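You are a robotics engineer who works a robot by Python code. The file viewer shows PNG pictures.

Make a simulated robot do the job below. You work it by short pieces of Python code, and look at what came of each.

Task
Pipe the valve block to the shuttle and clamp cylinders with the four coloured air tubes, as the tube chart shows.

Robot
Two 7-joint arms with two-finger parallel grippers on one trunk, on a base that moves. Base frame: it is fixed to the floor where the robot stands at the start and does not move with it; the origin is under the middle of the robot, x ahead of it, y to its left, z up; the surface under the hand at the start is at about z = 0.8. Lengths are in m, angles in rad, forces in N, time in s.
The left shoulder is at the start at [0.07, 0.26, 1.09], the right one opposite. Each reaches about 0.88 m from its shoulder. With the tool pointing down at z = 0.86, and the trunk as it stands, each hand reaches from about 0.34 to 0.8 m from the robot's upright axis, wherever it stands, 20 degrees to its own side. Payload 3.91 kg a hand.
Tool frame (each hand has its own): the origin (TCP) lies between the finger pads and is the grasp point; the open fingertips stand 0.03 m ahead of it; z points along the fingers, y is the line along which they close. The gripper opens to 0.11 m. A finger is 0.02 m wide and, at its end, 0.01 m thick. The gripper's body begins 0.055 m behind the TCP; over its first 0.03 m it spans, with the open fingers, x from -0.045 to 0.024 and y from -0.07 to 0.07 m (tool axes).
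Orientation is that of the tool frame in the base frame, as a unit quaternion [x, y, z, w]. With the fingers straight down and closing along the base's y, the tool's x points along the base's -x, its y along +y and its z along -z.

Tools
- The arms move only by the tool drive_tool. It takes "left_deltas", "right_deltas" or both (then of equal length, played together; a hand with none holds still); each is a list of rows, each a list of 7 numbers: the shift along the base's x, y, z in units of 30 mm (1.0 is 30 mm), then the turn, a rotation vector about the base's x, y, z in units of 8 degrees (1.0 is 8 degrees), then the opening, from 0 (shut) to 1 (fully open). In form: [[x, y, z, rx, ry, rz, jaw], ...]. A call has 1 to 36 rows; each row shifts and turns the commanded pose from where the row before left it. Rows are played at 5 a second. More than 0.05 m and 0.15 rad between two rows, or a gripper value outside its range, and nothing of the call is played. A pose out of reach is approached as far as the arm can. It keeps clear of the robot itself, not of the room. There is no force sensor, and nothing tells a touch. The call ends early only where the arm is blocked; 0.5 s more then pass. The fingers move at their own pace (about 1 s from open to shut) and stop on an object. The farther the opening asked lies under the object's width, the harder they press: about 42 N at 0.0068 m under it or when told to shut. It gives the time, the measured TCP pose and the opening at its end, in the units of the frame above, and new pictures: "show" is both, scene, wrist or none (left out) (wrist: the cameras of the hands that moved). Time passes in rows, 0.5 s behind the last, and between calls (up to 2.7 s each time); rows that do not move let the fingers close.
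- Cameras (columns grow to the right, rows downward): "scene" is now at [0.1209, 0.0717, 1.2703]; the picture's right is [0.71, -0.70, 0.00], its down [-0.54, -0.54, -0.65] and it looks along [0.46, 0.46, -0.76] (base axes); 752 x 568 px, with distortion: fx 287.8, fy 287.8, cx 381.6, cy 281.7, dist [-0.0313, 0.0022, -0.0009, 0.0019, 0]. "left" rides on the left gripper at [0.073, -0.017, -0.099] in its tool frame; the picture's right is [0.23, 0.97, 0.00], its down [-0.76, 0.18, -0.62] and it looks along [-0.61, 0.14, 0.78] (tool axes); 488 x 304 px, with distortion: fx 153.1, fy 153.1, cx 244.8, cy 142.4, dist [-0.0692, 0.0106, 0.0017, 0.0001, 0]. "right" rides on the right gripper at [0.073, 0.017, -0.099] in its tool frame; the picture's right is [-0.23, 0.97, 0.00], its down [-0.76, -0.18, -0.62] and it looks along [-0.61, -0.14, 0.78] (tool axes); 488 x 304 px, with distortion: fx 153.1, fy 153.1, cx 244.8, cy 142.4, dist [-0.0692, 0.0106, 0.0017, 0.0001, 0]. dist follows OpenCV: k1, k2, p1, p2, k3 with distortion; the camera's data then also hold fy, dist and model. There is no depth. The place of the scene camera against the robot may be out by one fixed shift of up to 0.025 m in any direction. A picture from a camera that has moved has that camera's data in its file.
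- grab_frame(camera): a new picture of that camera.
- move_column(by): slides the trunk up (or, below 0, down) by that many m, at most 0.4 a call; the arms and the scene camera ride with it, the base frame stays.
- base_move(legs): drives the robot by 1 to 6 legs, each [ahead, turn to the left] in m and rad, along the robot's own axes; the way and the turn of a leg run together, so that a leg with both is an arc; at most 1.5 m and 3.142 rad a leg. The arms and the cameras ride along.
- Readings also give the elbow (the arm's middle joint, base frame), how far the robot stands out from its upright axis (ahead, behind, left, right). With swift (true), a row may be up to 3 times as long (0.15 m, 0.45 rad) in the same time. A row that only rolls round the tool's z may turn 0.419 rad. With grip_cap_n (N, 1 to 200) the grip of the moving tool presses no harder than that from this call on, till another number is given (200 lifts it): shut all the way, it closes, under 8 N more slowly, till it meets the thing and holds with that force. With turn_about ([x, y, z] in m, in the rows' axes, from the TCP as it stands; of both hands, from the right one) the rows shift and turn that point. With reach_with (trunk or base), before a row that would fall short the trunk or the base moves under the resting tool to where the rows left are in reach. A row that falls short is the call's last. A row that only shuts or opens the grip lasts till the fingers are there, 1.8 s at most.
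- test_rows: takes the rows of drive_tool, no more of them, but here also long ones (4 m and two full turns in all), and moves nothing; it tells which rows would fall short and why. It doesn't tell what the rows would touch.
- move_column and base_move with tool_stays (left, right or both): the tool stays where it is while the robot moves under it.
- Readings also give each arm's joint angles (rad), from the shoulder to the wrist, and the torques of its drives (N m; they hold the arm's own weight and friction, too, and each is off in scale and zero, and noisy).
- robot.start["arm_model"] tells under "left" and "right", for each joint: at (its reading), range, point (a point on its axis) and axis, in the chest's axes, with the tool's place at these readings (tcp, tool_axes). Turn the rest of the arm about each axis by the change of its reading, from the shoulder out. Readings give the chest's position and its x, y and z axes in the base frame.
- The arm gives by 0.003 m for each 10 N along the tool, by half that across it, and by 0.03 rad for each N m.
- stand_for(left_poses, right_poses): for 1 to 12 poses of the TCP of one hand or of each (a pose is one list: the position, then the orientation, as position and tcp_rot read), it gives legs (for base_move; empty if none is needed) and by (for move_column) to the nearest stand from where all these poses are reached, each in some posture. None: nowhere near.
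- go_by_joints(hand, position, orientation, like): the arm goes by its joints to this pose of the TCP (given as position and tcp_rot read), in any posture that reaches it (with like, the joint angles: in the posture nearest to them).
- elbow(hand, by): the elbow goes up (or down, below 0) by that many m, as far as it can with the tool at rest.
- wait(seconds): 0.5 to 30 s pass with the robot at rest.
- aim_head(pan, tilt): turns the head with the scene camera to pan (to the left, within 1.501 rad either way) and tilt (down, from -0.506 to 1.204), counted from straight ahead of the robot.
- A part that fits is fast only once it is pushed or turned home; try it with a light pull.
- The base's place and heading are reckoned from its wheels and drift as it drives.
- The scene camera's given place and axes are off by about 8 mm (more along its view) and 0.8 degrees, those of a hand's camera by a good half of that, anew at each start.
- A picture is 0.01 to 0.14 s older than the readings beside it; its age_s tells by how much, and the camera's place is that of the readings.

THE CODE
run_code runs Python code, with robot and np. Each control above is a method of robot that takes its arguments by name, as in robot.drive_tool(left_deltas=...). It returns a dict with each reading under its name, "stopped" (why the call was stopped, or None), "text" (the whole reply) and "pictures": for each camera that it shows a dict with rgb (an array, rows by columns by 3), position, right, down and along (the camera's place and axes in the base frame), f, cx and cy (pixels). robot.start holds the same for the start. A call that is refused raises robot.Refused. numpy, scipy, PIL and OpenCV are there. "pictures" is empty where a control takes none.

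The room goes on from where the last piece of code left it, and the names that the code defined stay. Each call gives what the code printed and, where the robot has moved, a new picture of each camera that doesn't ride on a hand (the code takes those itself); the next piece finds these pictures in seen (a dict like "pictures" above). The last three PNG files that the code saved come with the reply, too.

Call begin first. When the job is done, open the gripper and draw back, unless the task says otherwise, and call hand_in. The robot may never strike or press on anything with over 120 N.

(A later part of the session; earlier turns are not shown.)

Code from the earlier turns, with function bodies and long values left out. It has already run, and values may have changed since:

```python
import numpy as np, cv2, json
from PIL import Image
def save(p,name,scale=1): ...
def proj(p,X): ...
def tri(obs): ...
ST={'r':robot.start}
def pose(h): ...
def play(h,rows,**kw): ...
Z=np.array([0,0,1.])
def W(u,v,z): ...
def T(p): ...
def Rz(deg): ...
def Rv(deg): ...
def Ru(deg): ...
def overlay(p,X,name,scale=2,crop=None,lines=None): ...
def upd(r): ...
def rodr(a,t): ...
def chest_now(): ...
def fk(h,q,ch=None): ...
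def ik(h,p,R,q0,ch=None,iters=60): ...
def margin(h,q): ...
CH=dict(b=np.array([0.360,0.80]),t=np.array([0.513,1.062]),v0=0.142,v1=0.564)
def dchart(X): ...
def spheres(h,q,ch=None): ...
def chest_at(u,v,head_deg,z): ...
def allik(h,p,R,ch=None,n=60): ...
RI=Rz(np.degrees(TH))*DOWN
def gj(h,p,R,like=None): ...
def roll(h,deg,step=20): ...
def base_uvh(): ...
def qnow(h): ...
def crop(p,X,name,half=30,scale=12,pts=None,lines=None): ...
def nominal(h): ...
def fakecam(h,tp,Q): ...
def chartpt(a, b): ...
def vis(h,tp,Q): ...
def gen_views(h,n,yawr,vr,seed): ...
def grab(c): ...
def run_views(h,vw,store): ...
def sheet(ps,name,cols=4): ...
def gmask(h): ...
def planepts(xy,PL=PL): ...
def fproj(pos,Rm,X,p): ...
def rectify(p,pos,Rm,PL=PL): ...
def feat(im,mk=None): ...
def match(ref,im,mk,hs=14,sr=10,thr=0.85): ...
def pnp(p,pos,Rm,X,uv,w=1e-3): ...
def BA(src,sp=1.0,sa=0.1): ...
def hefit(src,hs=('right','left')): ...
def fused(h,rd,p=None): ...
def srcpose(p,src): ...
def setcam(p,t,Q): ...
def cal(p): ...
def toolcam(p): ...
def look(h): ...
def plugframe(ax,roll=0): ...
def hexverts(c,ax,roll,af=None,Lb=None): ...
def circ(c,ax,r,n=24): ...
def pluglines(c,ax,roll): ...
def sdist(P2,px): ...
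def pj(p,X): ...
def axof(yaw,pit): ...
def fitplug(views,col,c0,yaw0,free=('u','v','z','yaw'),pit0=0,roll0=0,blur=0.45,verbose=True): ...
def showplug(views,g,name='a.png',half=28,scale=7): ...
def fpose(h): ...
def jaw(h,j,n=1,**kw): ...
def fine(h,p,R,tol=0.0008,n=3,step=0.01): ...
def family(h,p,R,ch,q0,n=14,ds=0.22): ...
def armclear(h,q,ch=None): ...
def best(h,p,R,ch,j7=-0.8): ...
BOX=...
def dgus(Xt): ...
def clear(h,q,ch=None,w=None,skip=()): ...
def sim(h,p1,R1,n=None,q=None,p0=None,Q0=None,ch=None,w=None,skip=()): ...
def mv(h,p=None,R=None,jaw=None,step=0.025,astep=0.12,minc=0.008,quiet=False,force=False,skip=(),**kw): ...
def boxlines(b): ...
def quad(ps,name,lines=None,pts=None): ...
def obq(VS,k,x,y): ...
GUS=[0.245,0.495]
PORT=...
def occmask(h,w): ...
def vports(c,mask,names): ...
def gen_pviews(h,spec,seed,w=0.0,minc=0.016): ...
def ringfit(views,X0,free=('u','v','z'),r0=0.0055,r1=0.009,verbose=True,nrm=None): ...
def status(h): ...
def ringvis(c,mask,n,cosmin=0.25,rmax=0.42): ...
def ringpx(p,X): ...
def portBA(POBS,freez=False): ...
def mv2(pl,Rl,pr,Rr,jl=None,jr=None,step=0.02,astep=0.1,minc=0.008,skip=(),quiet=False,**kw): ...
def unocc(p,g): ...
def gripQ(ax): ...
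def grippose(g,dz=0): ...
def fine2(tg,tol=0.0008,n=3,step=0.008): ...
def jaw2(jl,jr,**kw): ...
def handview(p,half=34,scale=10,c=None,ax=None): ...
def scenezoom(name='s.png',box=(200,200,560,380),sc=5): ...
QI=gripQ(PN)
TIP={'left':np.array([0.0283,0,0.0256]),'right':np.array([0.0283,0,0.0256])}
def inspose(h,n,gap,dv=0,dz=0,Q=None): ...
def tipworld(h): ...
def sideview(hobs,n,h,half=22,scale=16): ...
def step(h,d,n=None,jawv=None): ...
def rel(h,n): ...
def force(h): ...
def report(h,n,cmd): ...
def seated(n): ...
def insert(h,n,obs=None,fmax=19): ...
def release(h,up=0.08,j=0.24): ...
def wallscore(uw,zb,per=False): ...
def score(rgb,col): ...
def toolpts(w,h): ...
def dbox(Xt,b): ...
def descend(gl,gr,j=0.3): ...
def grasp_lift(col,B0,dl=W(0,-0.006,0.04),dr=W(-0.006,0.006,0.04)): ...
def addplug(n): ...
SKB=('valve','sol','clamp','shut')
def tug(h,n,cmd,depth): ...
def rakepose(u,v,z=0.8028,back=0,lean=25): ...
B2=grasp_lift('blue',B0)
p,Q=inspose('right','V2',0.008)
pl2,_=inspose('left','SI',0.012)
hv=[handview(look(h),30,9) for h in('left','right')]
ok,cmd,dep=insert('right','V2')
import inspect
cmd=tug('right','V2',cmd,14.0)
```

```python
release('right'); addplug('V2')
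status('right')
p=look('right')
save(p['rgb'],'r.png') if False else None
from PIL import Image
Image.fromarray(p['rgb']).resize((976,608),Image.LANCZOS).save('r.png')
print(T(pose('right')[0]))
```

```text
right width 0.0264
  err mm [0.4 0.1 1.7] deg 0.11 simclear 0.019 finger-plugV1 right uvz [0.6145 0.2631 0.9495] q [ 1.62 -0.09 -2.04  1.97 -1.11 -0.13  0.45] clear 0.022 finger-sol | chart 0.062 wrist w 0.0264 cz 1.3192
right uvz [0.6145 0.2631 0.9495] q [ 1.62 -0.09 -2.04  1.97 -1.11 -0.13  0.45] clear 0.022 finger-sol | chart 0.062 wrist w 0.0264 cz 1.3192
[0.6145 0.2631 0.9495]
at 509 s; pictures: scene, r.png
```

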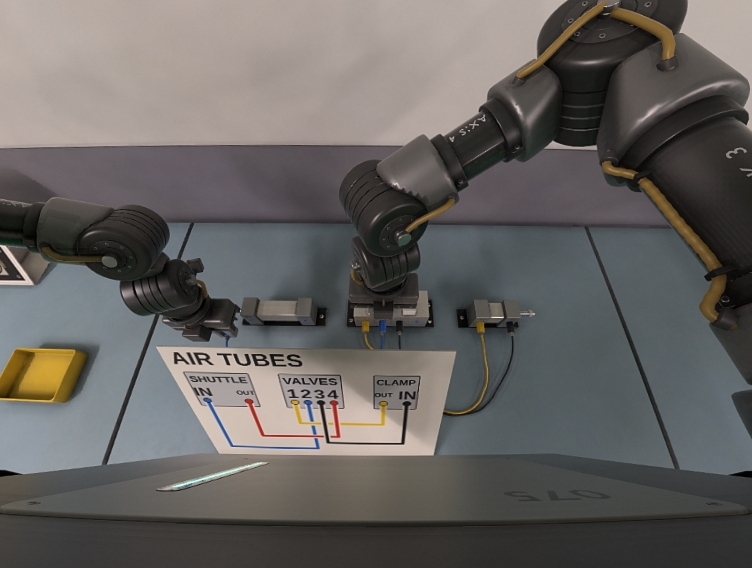

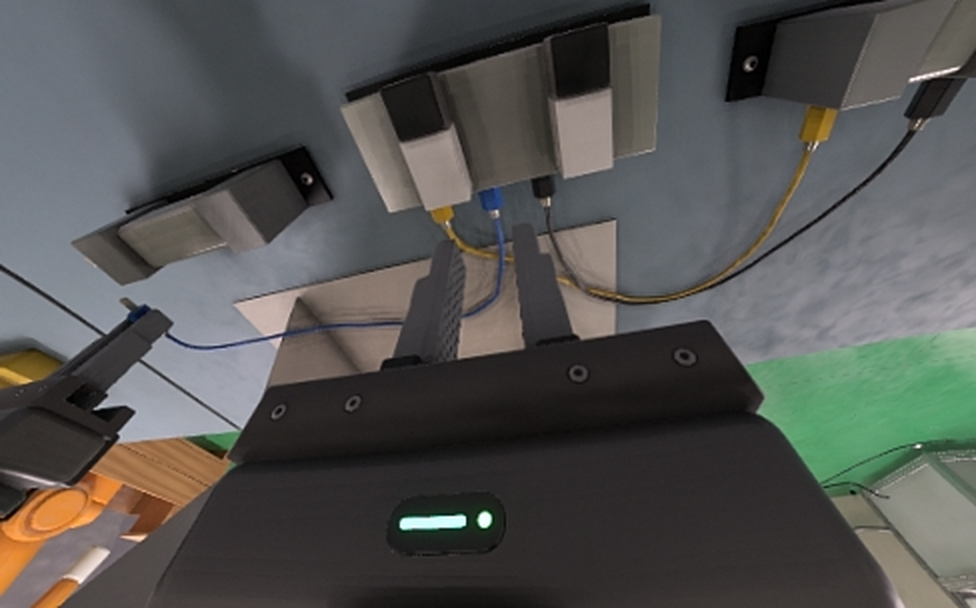

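```python
p,Q=inspose('left','SI',0.008); mv('left',p,Q,step=0.008,skip=SKB); fine2(dict(left=(p,Q)),n=2)
status('left')
pl=look('left'); pr=look('right')
Image.fromarray(pl['rgb']).resize((976,608),Image.LANCZOS).save('l.png')
try:
    print(handview(pl))
except Exception as e: print('hv',e)
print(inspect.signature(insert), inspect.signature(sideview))
```

```text
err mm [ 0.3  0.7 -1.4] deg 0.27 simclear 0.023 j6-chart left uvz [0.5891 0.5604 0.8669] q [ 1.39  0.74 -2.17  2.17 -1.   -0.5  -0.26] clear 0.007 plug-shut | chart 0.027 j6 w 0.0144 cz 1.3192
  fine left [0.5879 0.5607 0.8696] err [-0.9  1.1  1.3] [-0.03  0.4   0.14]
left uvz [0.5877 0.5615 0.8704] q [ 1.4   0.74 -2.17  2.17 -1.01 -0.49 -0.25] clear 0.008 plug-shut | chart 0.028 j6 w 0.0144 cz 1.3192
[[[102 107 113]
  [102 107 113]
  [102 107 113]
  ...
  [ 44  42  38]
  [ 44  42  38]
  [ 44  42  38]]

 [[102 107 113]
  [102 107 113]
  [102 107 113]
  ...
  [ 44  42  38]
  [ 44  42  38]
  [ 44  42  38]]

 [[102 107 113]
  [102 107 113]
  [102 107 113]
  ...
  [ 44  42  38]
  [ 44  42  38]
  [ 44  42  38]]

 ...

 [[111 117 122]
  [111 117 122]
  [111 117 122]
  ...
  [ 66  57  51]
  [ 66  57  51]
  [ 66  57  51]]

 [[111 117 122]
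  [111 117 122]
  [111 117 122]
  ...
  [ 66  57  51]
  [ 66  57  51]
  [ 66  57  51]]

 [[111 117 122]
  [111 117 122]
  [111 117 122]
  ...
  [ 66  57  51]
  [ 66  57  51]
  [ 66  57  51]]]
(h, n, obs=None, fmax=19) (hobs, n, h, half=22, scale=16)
at 512 s; pictures: scene, l.png
```

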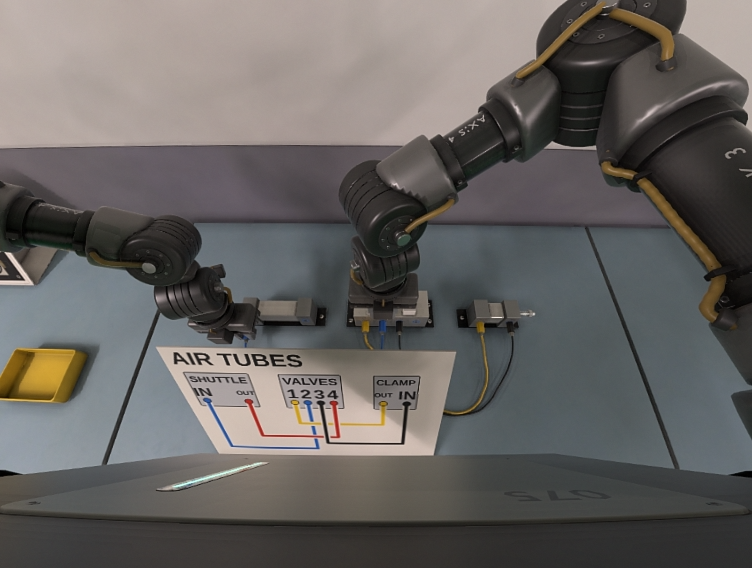

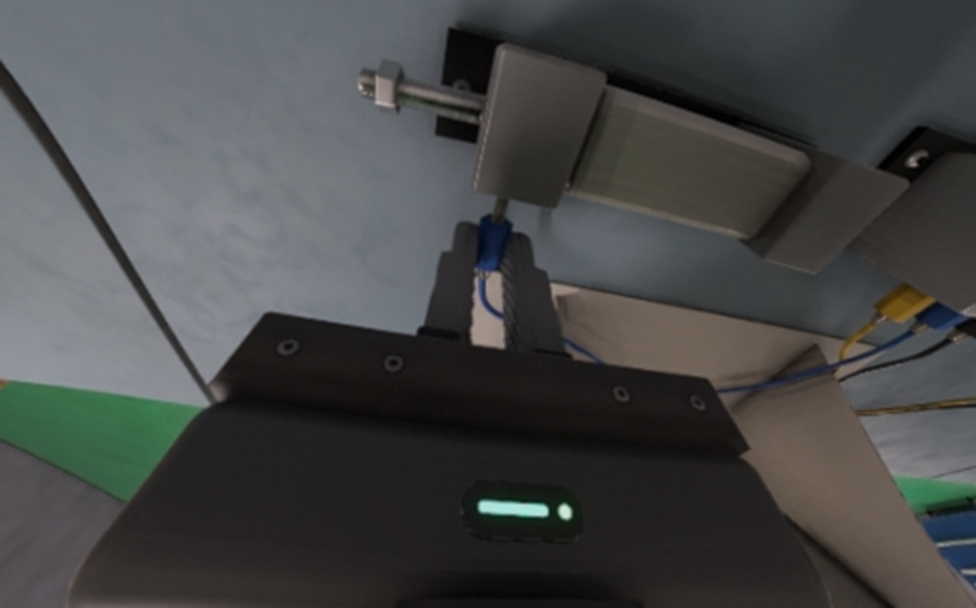

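```python
fine2(dict(left=(p,Q)),n=2)
pl=look('left')
im=handview(pl); Image.fromarray(np.asarray(im).astype(np.uint8)).save('hv.png')
print(TIP)
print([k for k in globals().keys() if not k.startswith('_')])
```

```text
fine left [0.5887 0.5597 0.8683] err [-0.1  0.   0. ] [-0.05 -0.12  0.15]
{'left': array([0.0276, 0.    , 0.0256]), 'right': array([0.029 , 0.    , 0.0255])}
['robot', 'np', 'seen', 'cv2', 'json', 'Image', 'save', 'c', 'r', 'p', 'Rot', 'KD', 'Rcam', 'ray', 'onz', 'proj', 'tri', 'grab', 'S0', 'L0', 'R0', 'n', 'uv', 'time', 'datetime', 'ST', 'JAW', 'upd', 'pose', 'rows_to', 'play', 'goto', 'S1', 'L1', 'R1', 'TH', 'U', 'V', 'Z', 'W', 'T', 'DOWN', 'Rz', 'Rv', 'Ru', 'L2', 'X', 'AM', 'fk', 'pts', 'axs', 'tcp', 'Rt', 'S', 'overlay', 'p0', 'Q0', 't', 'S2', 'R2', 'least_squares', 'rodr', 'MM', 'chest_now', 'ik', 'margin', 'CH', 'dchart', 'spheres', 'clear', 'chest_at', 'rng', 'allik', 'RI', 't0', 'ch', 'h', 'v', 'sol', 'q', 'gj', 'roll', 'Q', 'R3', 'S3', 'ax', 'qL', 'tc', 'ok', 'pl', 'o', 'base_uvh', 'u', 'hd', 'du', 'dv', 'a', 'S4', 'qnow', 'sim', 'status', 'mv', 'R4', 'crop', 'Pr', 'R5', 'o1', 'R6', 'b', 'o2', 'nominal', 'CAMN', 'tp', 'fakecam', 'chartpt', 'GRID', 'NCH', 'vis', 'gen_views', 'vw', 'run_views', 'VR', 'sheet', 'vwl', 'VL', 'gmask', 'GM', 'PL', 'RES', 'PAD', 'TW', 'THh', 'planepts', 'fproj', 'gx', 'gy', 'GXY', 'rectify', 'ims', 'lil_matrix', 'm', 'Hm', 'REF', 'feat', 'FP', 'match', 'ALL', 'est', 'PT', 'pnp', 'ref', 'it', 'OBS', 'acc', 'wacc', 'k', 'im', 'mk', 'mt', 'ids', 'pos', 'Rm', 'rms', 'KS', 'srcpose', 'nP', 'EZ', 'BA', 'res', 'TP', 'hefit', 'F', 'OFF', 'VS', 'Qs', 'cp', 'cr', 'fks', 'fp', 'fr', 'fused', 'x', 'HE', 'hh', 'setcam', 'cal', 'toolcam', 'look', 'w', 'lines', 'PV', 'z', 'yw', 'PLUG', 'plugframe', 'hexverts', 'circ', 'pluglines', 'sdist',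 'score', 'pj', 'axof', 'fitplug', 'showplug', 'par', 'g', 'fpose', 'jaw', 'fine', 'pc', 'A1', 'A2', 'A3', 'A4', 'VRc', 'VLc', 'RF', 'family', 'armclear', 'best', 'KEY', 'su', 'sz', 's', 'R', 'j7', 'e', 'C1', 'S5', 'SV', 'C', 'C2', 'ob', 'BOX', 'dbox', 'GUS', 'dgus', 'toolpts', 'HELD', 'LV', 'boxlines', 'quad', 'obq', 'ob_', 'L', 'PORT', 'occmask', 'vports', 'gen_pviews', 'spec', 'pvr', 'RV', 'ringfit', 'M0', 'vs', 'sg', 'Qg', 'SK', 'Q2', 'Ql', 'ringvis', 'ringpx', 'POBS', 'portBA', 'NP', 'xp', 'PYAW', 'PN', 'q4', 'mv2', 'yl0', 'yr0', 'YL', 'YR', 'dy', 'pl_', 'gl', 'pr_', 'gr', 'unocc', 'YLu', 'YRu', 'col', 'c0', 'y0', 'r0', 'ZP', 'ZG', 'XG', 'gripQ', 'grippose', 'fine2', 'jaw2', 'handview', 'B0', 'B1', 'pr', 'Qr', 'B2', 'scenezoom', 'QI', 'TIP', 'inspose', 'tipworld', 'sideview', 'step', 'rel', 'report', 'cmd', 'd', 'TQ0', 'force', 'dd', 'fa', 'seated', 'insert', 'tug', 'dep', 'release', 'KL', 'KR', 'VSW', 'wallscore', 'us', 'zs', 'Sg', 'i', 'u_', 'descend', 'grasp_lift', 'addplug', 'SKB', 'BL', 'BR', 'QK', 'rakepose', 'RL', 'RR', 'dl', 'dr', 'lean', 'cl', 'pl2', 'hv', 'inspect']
at 513 s; pictures: scene, hv.png
```

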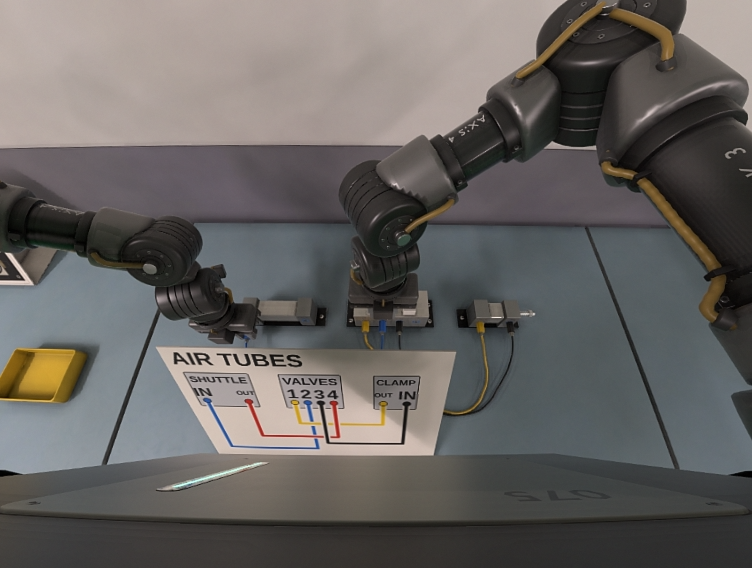

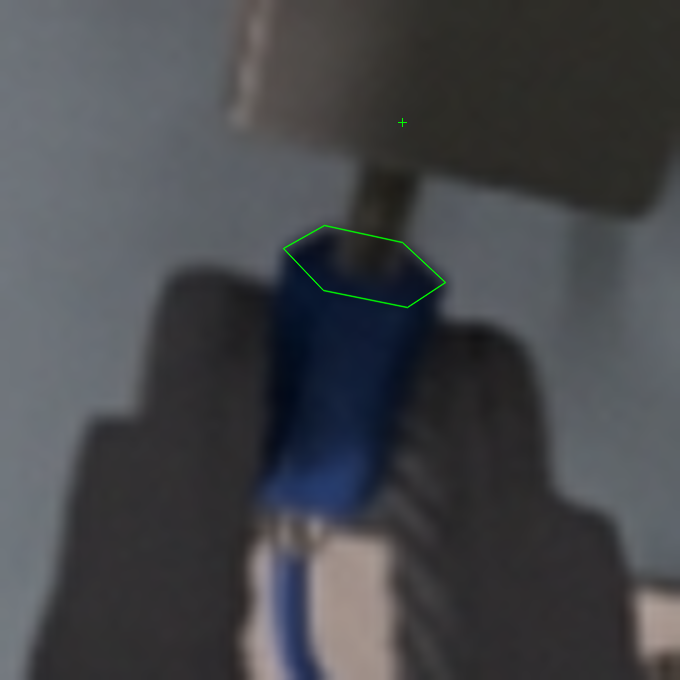

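```python
ok,cmd,dep=insert('left','SI'); print(ok,cmd,dep)
```

```text
cmd -2.5 tip [-3.4  0.2 -0.3] rot [-0.05 -0.    0.2 ] w 0.0144 F [0. 0. 0.] Fax 0.0
cmd 0.5 tip [ 0.1  0.1 -0.2] rot [-0.04 -0.03  0.17] w 0.0144 F [ 0.5 -0.3 -0.4] Fax 0.6
cmd 3.5 tip [ 1.8 -0.1 -0.3] rot [-0.07  0.2   0.2 ] w 0.0144 F [2.2 0.8 1.6] Fax 2.0
cmd 6.5 tip [ 4.3  0.5 -0.6] rot [-0.02  0.34  0.08] w 0.0144 F [3.2 0.5 2.8] Fax 3.4
cmd 9.5 tip [5.8 0.5 0.1] rot [0.03 0.41 0.15] w 0.0144 F [ 6.  -1.3 -0.5] Fax 5.2
cmd 12.5 tip [ 7.7 -0.3 -0.2] rot [-0.09  0.73 -0.02] w 0.0144 F [10.3  0.4 -2.4] Fax 8.3
cmd 15.5 tip [9.3 0.4 0.2] rot [-0.05  0.82 -0.05] w 0.0144 F [13.   1.  -2.2] Fax 10.5
cmd 18.5 tip [13.1  1.  -0.5] rot [-0.02  0.72 -0.05] w 0.0144 F [13.3  0.3 -7.8] Fax 10.2
cmd 21.5 tip [12.   0.9 -1.5] rot [-0.14  1.08  0.04] w 0.0144 F [19.3  1.  -9.5] Fax 15.1
cmd 24.5 tip [12.3  0.2 -1.1] rot [-0.09  1.5  -0.07] w 0.0144 F [ 24.4   0.7 -10.5] Fax 19.4
True 24.5 12.290793786390003
at 519 s; pictures: scene
```

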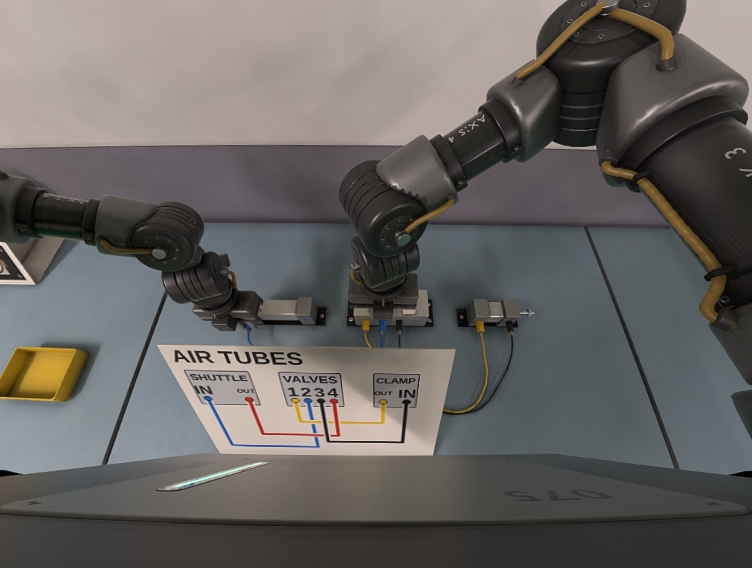

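```python
cmd=tug('left','SI',cmd,dep); release('left'); addplug('SI')
pl=look('left')
Image.fromarray(pl['rgb']).resize((976,608),Image.LANCZOS).save('l.png')
print(BOX); print(CH); print(GUS); print(PORT); print(base_uvh())
```

```text
cmd 13.3 tip [12.7  0.1 -0.9] rot [-0.03  0.52  0.05] w 0.0144 F [ 5.9 -1.6  1.2] Fax 5.6
cmd 10.5 tip [12.5  0.  -1.4] rot [-0.02  0.03  0.18] w 0.0144 F [-0.8  0.4  3.8] Fax 0.1
cmd 22.3 tip [12.8  0.3 -0.5] rot [-0.08  0.93 -0.13] w 0.0144 F [19.4  1.7 -9.4] Fax 15.1
cmd 14.8 tip [12.7  0.1 -1.2] rot [-0.08  0.72  0.04] w 0.0144 F [ 7.9 -0.3  0.2] Fax 7.1
left width 0.0264
  err mm [-0.5 -2.8 -0.6] deg 0.16 simclear 0.021 finger-srod left uvz [0.6112 0.5569 0.9484] q [ 1.64  0.75 -2.14  2.31 -1.13 -0.3  -0.1 ] clear 0.041 body-chart | chart 0.059 wrist w 0.0264 cz 1.3112
{'clamp': (0.626, 0.674, -0.046, 0.062, 0.8, 0.873), 'crod': (0.638, 0.662, -0.095, -0.04, 0.8, 0.855), 'valve': (0.624, 0.7, 0.16, 0.328, 0.8, 0.874), 'sol': (0.628, 0.705, 0.19, 0.298, 0.8, 0.898), 'shut': (0.623, 0.672, 0.415, 0.58, 0.8, 0.873), 'srod': (0.635, 0.66, 0.59, 0.645, 0.8, 0.855), 'table': (0.27, 0.95, -1.5, 2, 0.75, 0.801), 'wall': (0.937, 1.2, -2, 2, 0, 3), 'foot': (0.357, 0.556, 0.158, 0.586, 0.8, 0.806), 'plC': (0.622, 0.675, -0.065, 0.08, 0.8, 0.809), 'plV': (0.621, 0.702, 0.143, 0.345, 0.8, 0.809), 'plS': (0.62, 0.672, 0.395, 0.6, 0.8, 0.809), 'plugV1': (np.float64(0.5922377773525688), np.float64(0.6262377773525688), np.float64(0.29208042372566495), np.float64(0.30808042372566496), np.float64(0.8346822772335414), np.float64(0.8506822772335414)), 'plugCO': (np.float64(0.5940753230024143), np.float64(0.6280753230024143), np.float64(0.03400304675537559), np.float64(0.05000304675537559), np.float64(0.8346822029592085), np.float64(0.8506822029592085)),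 'plugV3': (np.float64(0.5927770114160921), np.float64(0.6267770114160921), np.float64(0.21635045927159371), np.float64(0.23235045927159373), np.float64(0.8346822772335414), np.float64(0.8506822772335414)), 'plugCI': (np.float64(0.5945586304202124), np.float64(0.6285586304202124), np.float64(-0.03387258656625113), np.float64(-0.017872586566251132), np.float64(0.8346822029592085), np.float64(0.8506822029592085)), 'plugV2': (np.float64(0.5925073943843304), np.float64(0.6265073943843305), np.float64(0.25421544149862935), np.float64(0.27021544149862936), np.float64(0.8346822772335414), np.float64(0.8506822772335414)), 'plugSI': (np.float64(0.5903878565924658), np.float64(0.6243878565924659), np.float64(0.5518801587149885), np.float64(0.5678801587149885), np.float64(0.8346823641313543), np.float64(0.8506823641313543))}
{'b': array([0.357, 0.8  ]), 't': array([0.51 , 1.062]), 'v0': 0.155, 'v1': 0.586}
[0.245, 0.495]
{'CI': array([0.6172, 0.1216, 0.8427]), 'CO': array([0.6009, 0.1875, 0.8427]), 'V4': array([0.5662, 0.3277, 0.8427]), 'V3': array([0.5571, 0.3645, 0.8427]), 'V2': array([0.548 , 0.4012, 0.8427]), 'V1': array([0.5389, 0.438 , 0.8427]), 'SO': array([0.5063, 0.5694, 0.8427]), 'SI': array([0.4764, 0.6902, 0.8427])}
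(np.float64(0.25065845034219425), np.float64(0.2657270051614057), np.float64(0.01738055098076552))
at 528 s; pictures: scene, l.png
```

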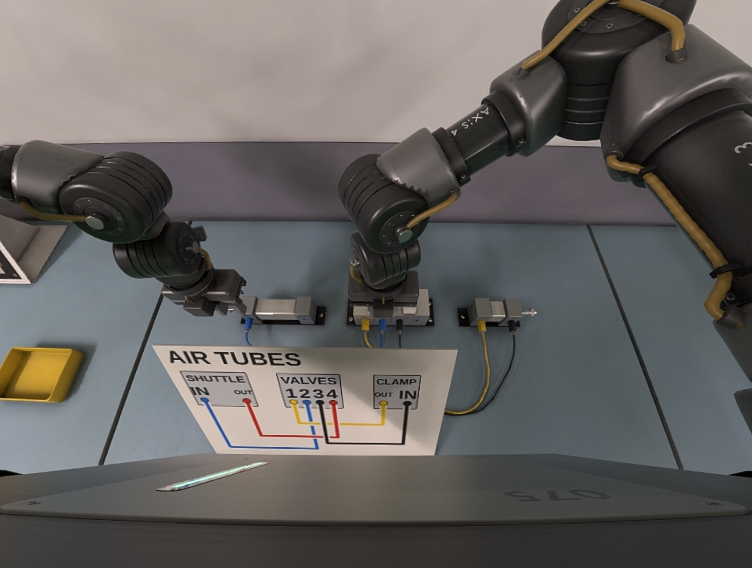

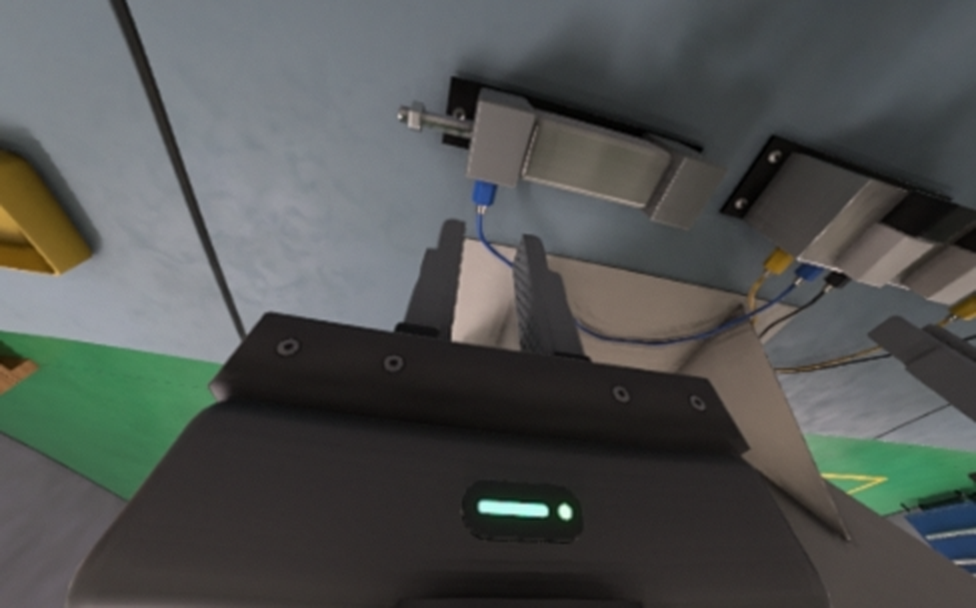

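```python
QL=Rz(-90)*RI; QR=Rz(90)*RI
mv2(W(0.645,0.56,0.985),QI,W(0.645,0.22,0.985),QI,0.0,0.0)
mv2(W(0.645,0.54,0.985),QL,W(0.645,0.20,0.985),QR,0.0,0.0)
mv2(W(0.640,0.53,0.945),QL,W(0.642,0.20,0.95),QR,0.0,0.0)
FL1=look('left'); FR1=look('right')
print(T(FL1['position']),T(FR1['position']))
def zoomat(p,X,half=30,sc=10):
    uv=np.array(pj(p,np.array([X]))).reshape(-1)[:2]
    x0,y0=int(round(uv[0]))-half,int(round(uv[1]))-half
    im=Image.fromarray(p['rgb']).crop((x0,y0,x0+2*half,y0+2*half)).resize((2*half*sc,2*half*sc),Image.BICUBIC)
    return np.array(im)
Image.fromarray(np.vstack([np.array(Image.fromarray(p_['rgb']).resize((976,608),Image.LANCZOS)) for p_ in (FL1,FR1)])).save('a.png')
Image.fromarray(np.hstack([zoomat(FL1,PORT['SI']),zoomat(FR1,PORT['V2'])])).save('b.png')
```

```text
err [-0.1  0.4 -0.1] sim 0.052 body-chart left uvz [0.6449 0.5604 0.9849] q [ 1.73  0.75 -2.11  2.24 -1.15 -0.17 -0.16] clear 0.074 body-chart | chart 0.090 body w 0.0002 cz 1.318
  err [ 0.1  0.3 -0.5] sim 0.028 finger-sol right uvz [0.6451 0.2203 0.9845] q [ 1.7   0.06 -2.02  2.04 -1.12 -0.06  0.38] clear 0.057 finger-sol | chart 0.090 body w 0.0001 cz 1.318
  err [-0.7  1.1  1.1] sim 0.058 body-chart left uvz [0.6443 0.5411 0.9861] q [ 1.67  0.7  -2.06  2.23 -1.18 -0.19  1.46] clear 0.074 body-chart | chart 0.047 body w 0.0002 cz 1.3292
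  err [-0.1  1.5  0. ] sim 0.056 finger-sol right uvz [0.6449 0.2015 0.985 ] q [ 1.62  0.13 -1.95  2.05 -1.21 -0.12  1.91] clear 0.058 finger-sol | chart 0.047 body w 0.0001 cz 1.3292
  err [ 0.2  1.  -1.3] sim 0.042 finger-shut left uvz [0.6402 0.531  0.9437] q [ 1.56  0.66 -2.08  2.17 -1.14 -0.28  1.42] clear 0.041 finger-shut | chart 0.048 body w 0.0002 cz 1.3292
  err [ 0.3 -2.3  0.1] sim 0.022 finger-sol right uvz [0.6423 0.1977 0.9501] q [ 1.54  0.13 -2.    2.01 -1.19 -0.2   1.86] clear 0.021 finger-sol | chart 0.047 body w 0.0001 cz 1.3292
[0.6241 0.6069 1.0468] [0.6215 0.1206 1.0515]
at 534 s; pictures: scene, a.png, b.png
```

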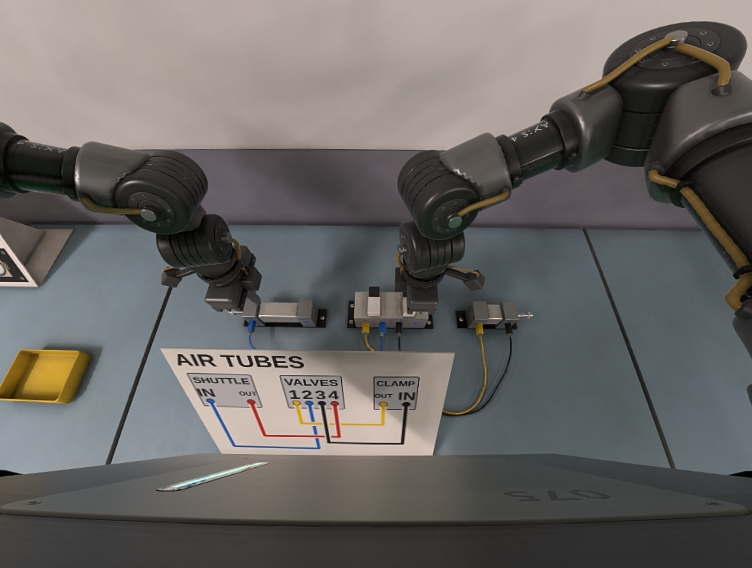

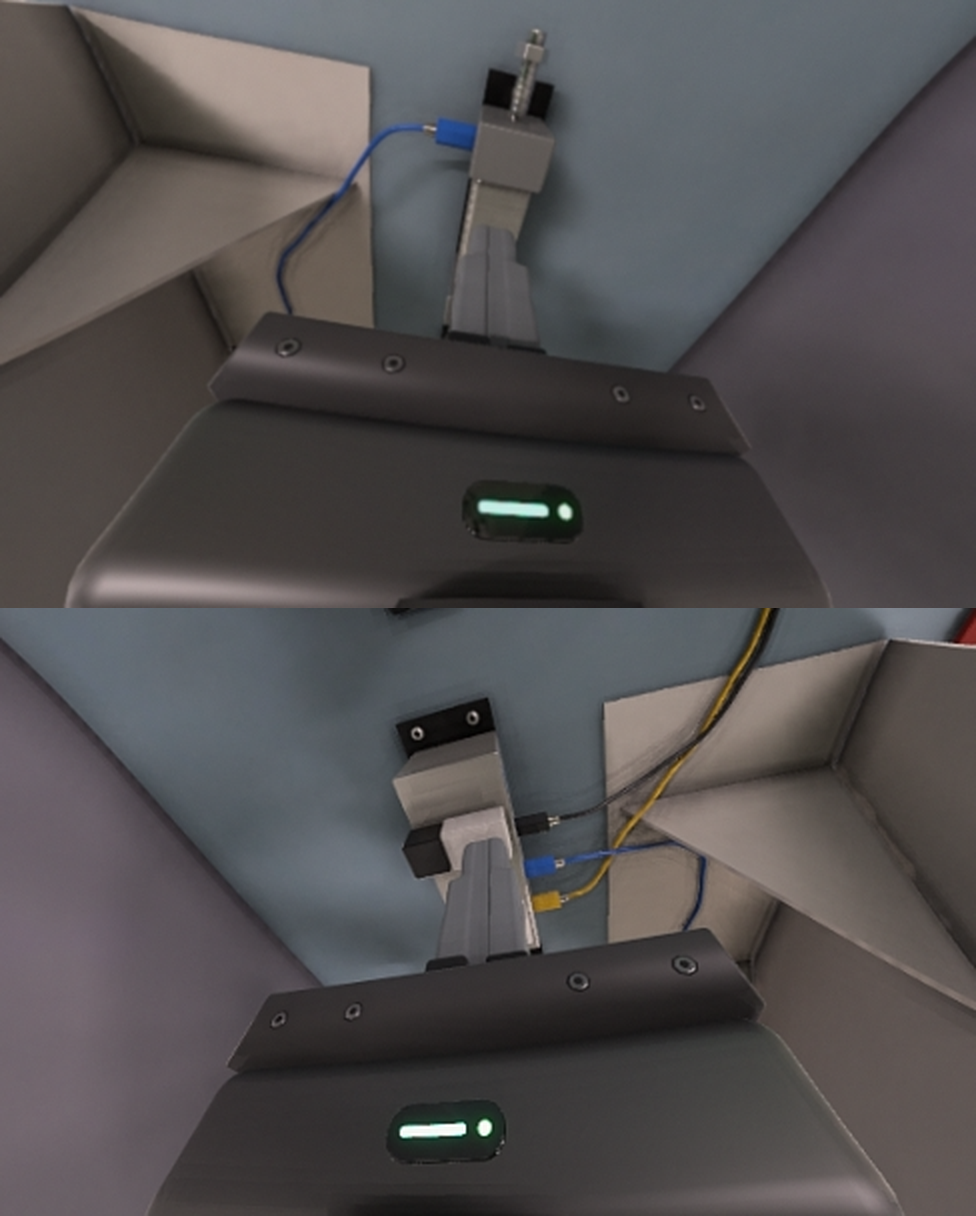

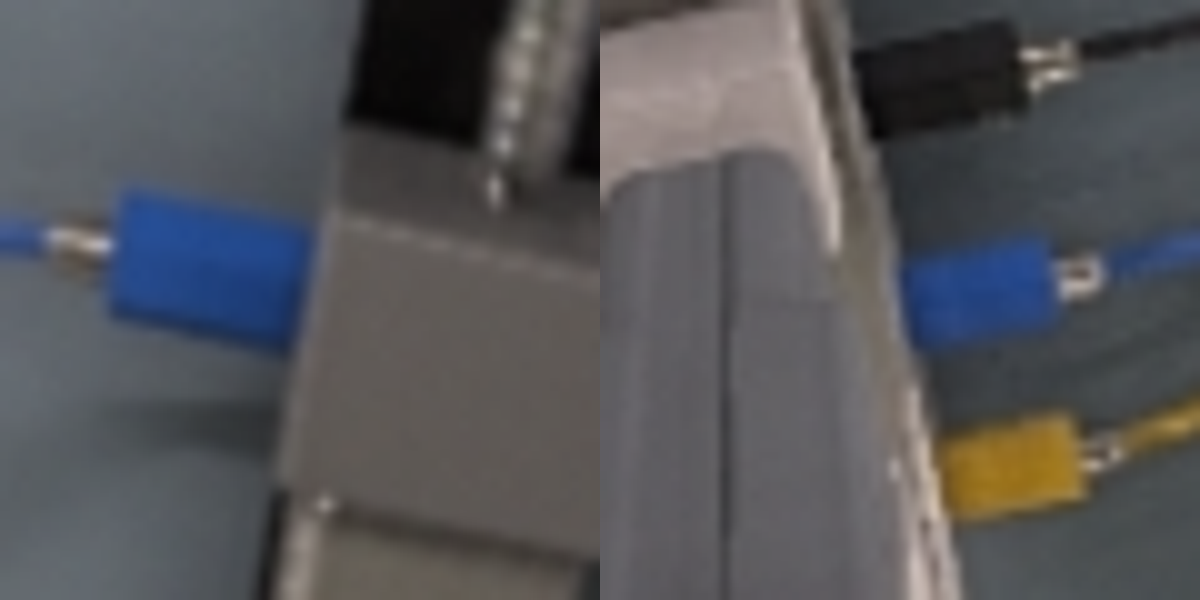

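```python
mv2(W(0.640,0.43,0.955),QL,W(0.642,0.12,0.955),QR,0.0,0.0)
FL2=look('left')
mv2(W(0.640,0.43,0.955),QL,W(0.644,0.03,0.945),QR,0.0,0.0)
FR2=look('right')
print(T(FL2['position']),T(FR2['position']))
Image.fromarray(np.vstack([np.array(Image.fromarray(p_['rgb']).resize((976,608),Image.LANCZOS)) for p_ in (FL2,FR2)])).save('a.png')
Image.fromarray(np.hstack([zoomat(FR2,PORT['CI']),zoomat(FR2,PORT['CO'])])).save('b.png')
```

```text
err [ 0.6 -0.3 -1.6] sim 0.042 finger-shut left uvz [0.6406 0.4297 0.9534] q [ 1.54  0.36 -2.03  2.12 -1.18 -0.27  1.7 ] clear 0.052 finger-shut | chart 0.042 body w 0.0002 cz 1.3389
  err [ 0.1  2.1 -0.6] sim 0.023 finger-sol right uvz [0.6421 0.1221 0.9544] q [ 1.55  0.32 -2.04  2.12 -1.18 -0.27  1.76] clear 0.058 finger-valve | chart 0.050 body w 0.0001 cz 1.3389
  err [ 0.3 -0.6  2.5] sim 0.051 finger-shut left uvz [0.6403 0.4294 0.9575] q [ 1.54  0.36 -2.03  2.12 -1.19 -0.26  1.71] clear 0.054 finger-shut | chart 0.042 body w 0.0002 cz 1.3389
  err [0.2 1.9 1.1] sim 0.042 finger-clamp right uvz [0.6442 0.0319 0.9461] q [ 1.53  0.61 -2.08  2.16 -1.14 -0.31  1.52] clear 0.043 finger-clamp | chart 0.109 body w 0.0001 cz 1.3389
[0.6228 0.5056 1.0573] [ 0.6231 -0.0464  1.0479]
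at 537 s; pictures: scene, a.png, b.png
```

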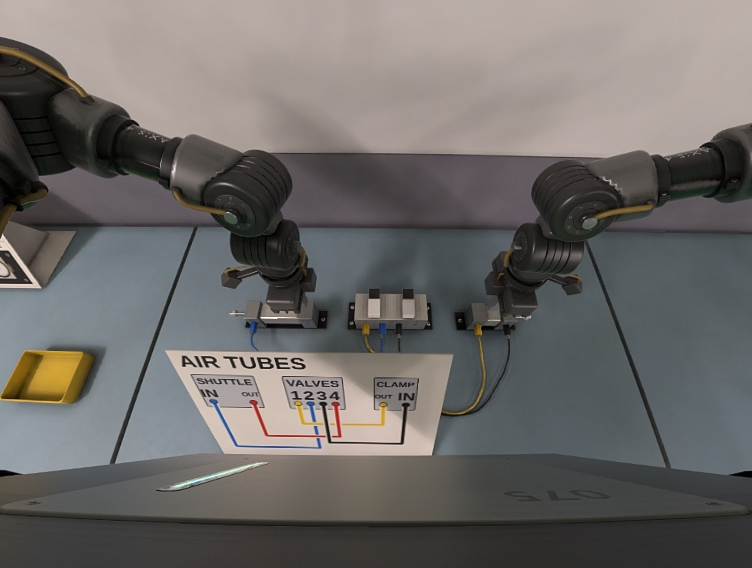

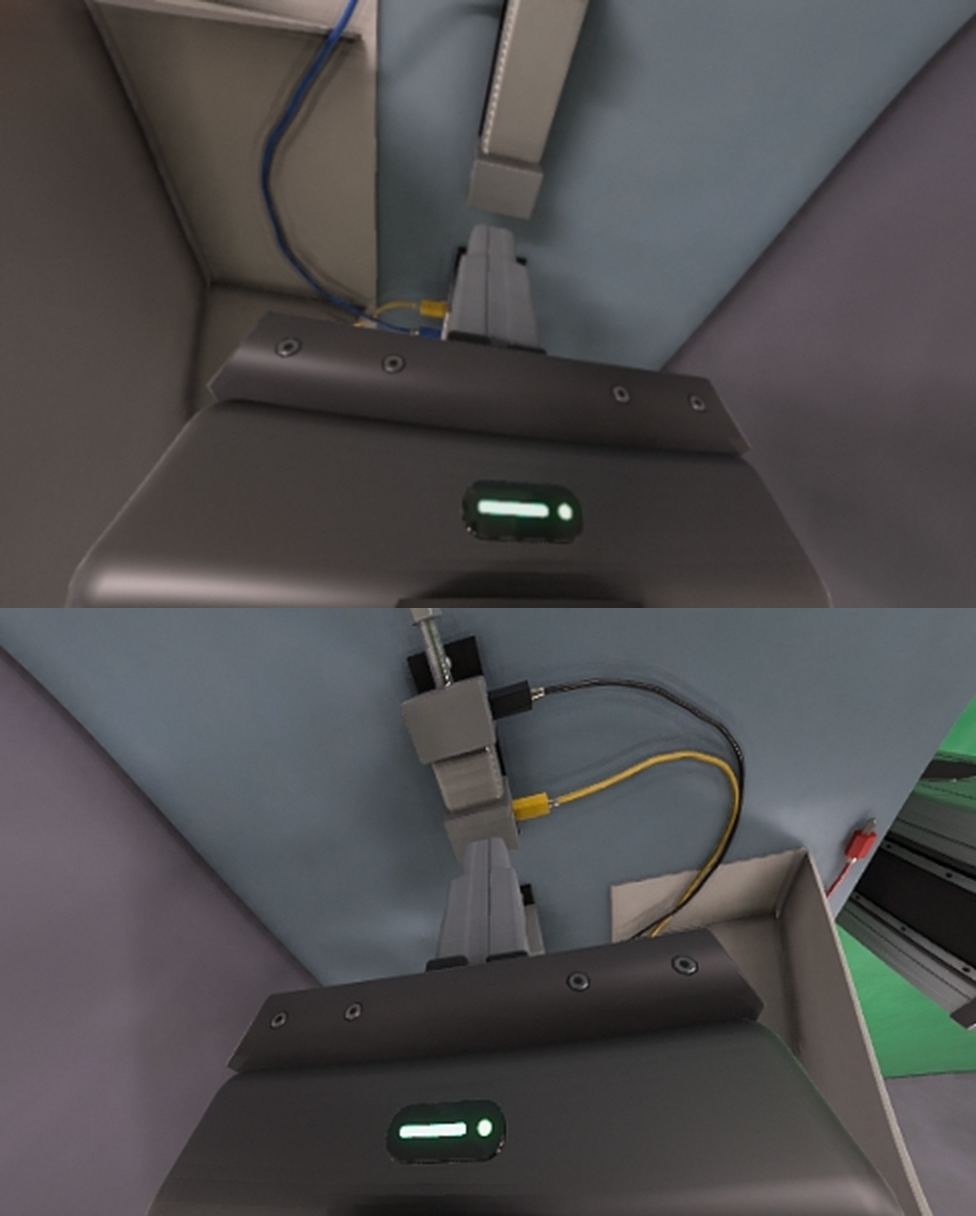

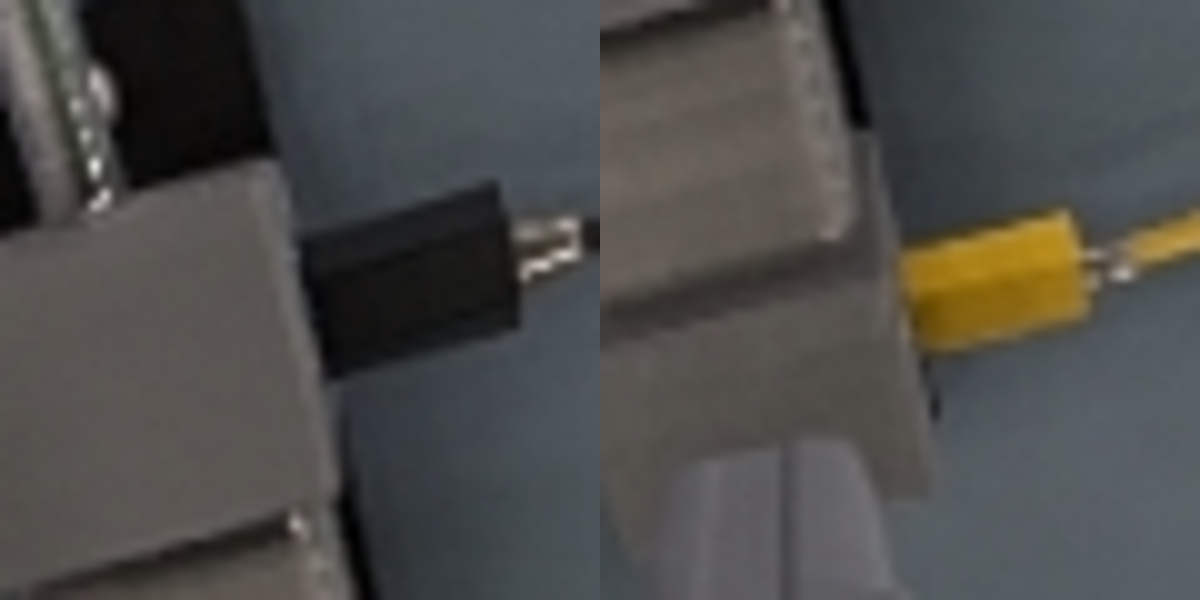

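```python
mv2(W(0.655,0.46,1.0),QL,W(0.655,0.14,1.0),QR,0.13,0.13,quiet=True)
mv2(W(0.655,0.46,1.0),QI,W(0.655,0.14,1.0),QI,0.13,0.13)
REFV=[]
def refshot(ul,vl,zl,ur,vr,zr,store):
    mv2(W(ul,vl,zl),QI,W(ur,vr,zr),QI,step=0.015,skip=SKB)
    a=look('left'); b=look('right'); s=grab('scene')
    store.append(dict(left=a,right=b,scene=s,pose=(ul,vl,zl,ur,vr,zr),base=base_uvh()))
refshot(0.655,0.46,1.0,0.655,0.14,1.0,REFV)
refshot(0.615,0.4355,0.96,0.615,0.1865,0.96,REFV)
refshot(0.590,0.4355,0.905,0.590,0.1865,0.905,REFV)
Image.fromarray(np.vstack([np.hstack([r_['left']['rgb'],r_['right']['rgb']]) for r_ in REFV])).save('a.png')
```

```text
err [0.6 0.4 1.4] sim 0.068 body-chart left uvz [0.6556 0.4604 1.0014] q [ 1.68  0.45 -2.05  2.18 -1.15 -0.16  0.08] clear 0.086 body-chart | chart 0.102 body w 0.0139 cz 1.3396
  err [-1.  -0.3 -0.7] sim 0.069 body-chart right uvz [0.654  0.1397 0.9993] q [ 1.68  0.28 -2.04  2.13 -1.13 -0.13  0.23] clear 0.079 finger-sol | chart 0.101 body w 0.014 cz 1.3396
  err [ 0.8 -0.3 -1.9] sim 0.086 body-chart left uvz [0.6558 0.4597 0.9981] q [ 1.68  0.45 -2.05  2.18 -1.15 -0.16  0.08] clear 0.085 body-chart | chart 0.101 body w 0.0139 cz 1.3396
  err [ 1.7 -1.  -0.5] sim 0.085 body-chart right uvz [0.6567 0.139  0.9995] q [ 1.68  0.28 -2.04  2.13 -1.13 -0.13  0.23] clear 0.078 finger-sol | chart 0.103 body w 0.014 cz 1.3396
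  err [-2.2 -0.2  0.6] sim 0.049 body-chart left uvz [0.6128 0.4353 0.9606] q [ 1.57  0.35 -2.08  2.22 -1.16 -0.3   0.23] clear 0.048 body-chart | chart 0.060 body w 0.0139 cz 1.3396
  err [-0.6  0.9 -1.3] sim 0.049 body-chart right uvz [0.6144 0.1874 0.9587] q [ 1.57  0.11 -2.06  2.12 -1.15 -0.25  0.39] clear 0.032 finger-sol | chart 0.060 body w 0.014 cz 1.3396
  err [ 0.7  0.  -1.2] sim 0.029 body-chart left uvz [0.5907 0.4355 0.9038] q [ 1.43  0.33 -2.13  2.17 -1.13 -0.44  0.2 ] clear 0.021 finger-shut | chart 0.039 j6 w 0.0139 cz 1.338
  err [ 0.1 -0.4  2.4] sim 0.027 finger-plugV3 right uvz [0.5901 0.1861 0.9074] q [ 1.46  0.08 -2.14  2.08 -1.11 -0.38  0.39] clear 0.024 finger-valve | chart 0.033 j6 w 0.014 cz 1.338
at 546 s; pictures: scene, a.png
```

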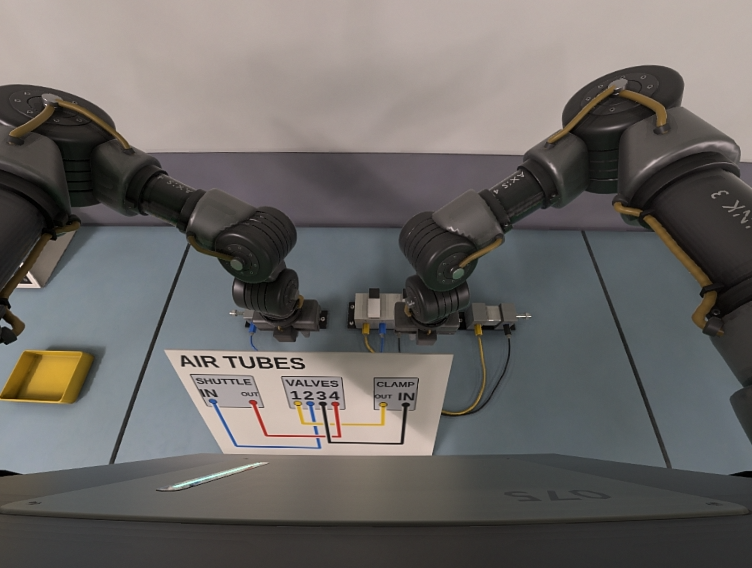

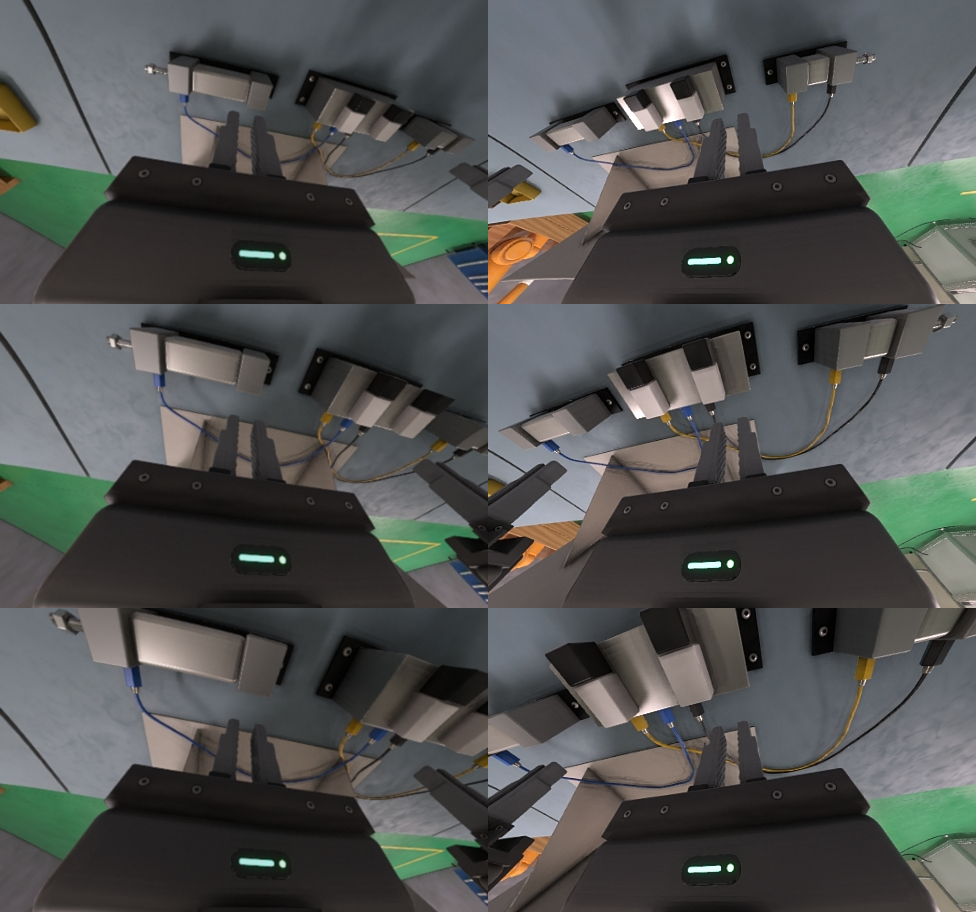

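```python
refshot(0.588,0.4355,0.872,0.588,0.1865,0.872,REFV)
Image.fromarray(np.vstack([np.hstack([r_['left']['rgb'],r_['right']['rgb']]) for r_ in REFV[-1:]])).resize((1952,608),Image.LANCZOS).save('a.png')
mv2(W(0.605,0.4355,0.96),QI,W(0.605,0.1865,0.96),QI,step=0.015,skip=SKB)
mv2(W(0.66,0.50,1.02),QI,W(0.66,0.10,1.02),QI)
print(ST.keys() if hasattr(ST,'keys') else ST)
print(ST.get('text') if hasattr(ST,'get') else '')
```

```text
err [1.2 1.5 1.4] sim 0.027 j6-chart left uvz [0.5892 0.437  0.8734] q [ 1.35  0.35 -2.14  2.1  -1.08 -0.49  0.1 ] clear 0.023 finger-shut | chart 0.032 j6 w 0.0139 cz 1.338
  err [ 0.9  0.4 -0.9] sim 0.013 finger-plugV3 right uvz [0.5889 0.1869 0.8711] q [ 1.38  0.07 -2.17  1.99 -1.08 -0.42  0.31] clear 0.013 finger-plugV3 | chart 0.026 j6 w 0.014 cz 1.338
  err [-0.4 -0.5 -0.3] sim 0.029 body-chart left uvz [0.6046 0.435  0.9597] q [ 1.55  0.35 -2.07  2.25 -1.17 -0.33  0.26] clear 0.040 body-chart | chart 0.051 body w 0.0139 cz 1.3395
  err [-1.5  0.6 -0.1] sim 0.013 finger-plugV3 right uvz [0.6035 0.1871 0.9599] q [ 1.56  0.1  -2.05  2.14 -1.16 -0.26  0.43] clear 0.034 finger-sol | chart 0.051 body w 0.014 cz 1.3395
  err [-1.6 -0.5  1.1] sim 0.043 body-chart left uvz [0.6584 0.4995 1.0211] q [ 1.7   0.57 -2.03  2.2  -1.19 -0.14  0.  ] clear 0.095 body-chart | chart 0.110 body w 0.0139 cz 1.351
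  err [-0.3 -1.9 -0.2] sim 0.039 finger-sol right uvz [0.6597 0.0981 1.0198] q [ 1.7   0.41 -2.04  2.18 -1.16 -0.13  0.16] clear 0.102 body-chart | chart 0.112 body w 0.014 cz 1.351
dict_keys(['r'])
None
at 551 s; pictures: scene, a.png
```

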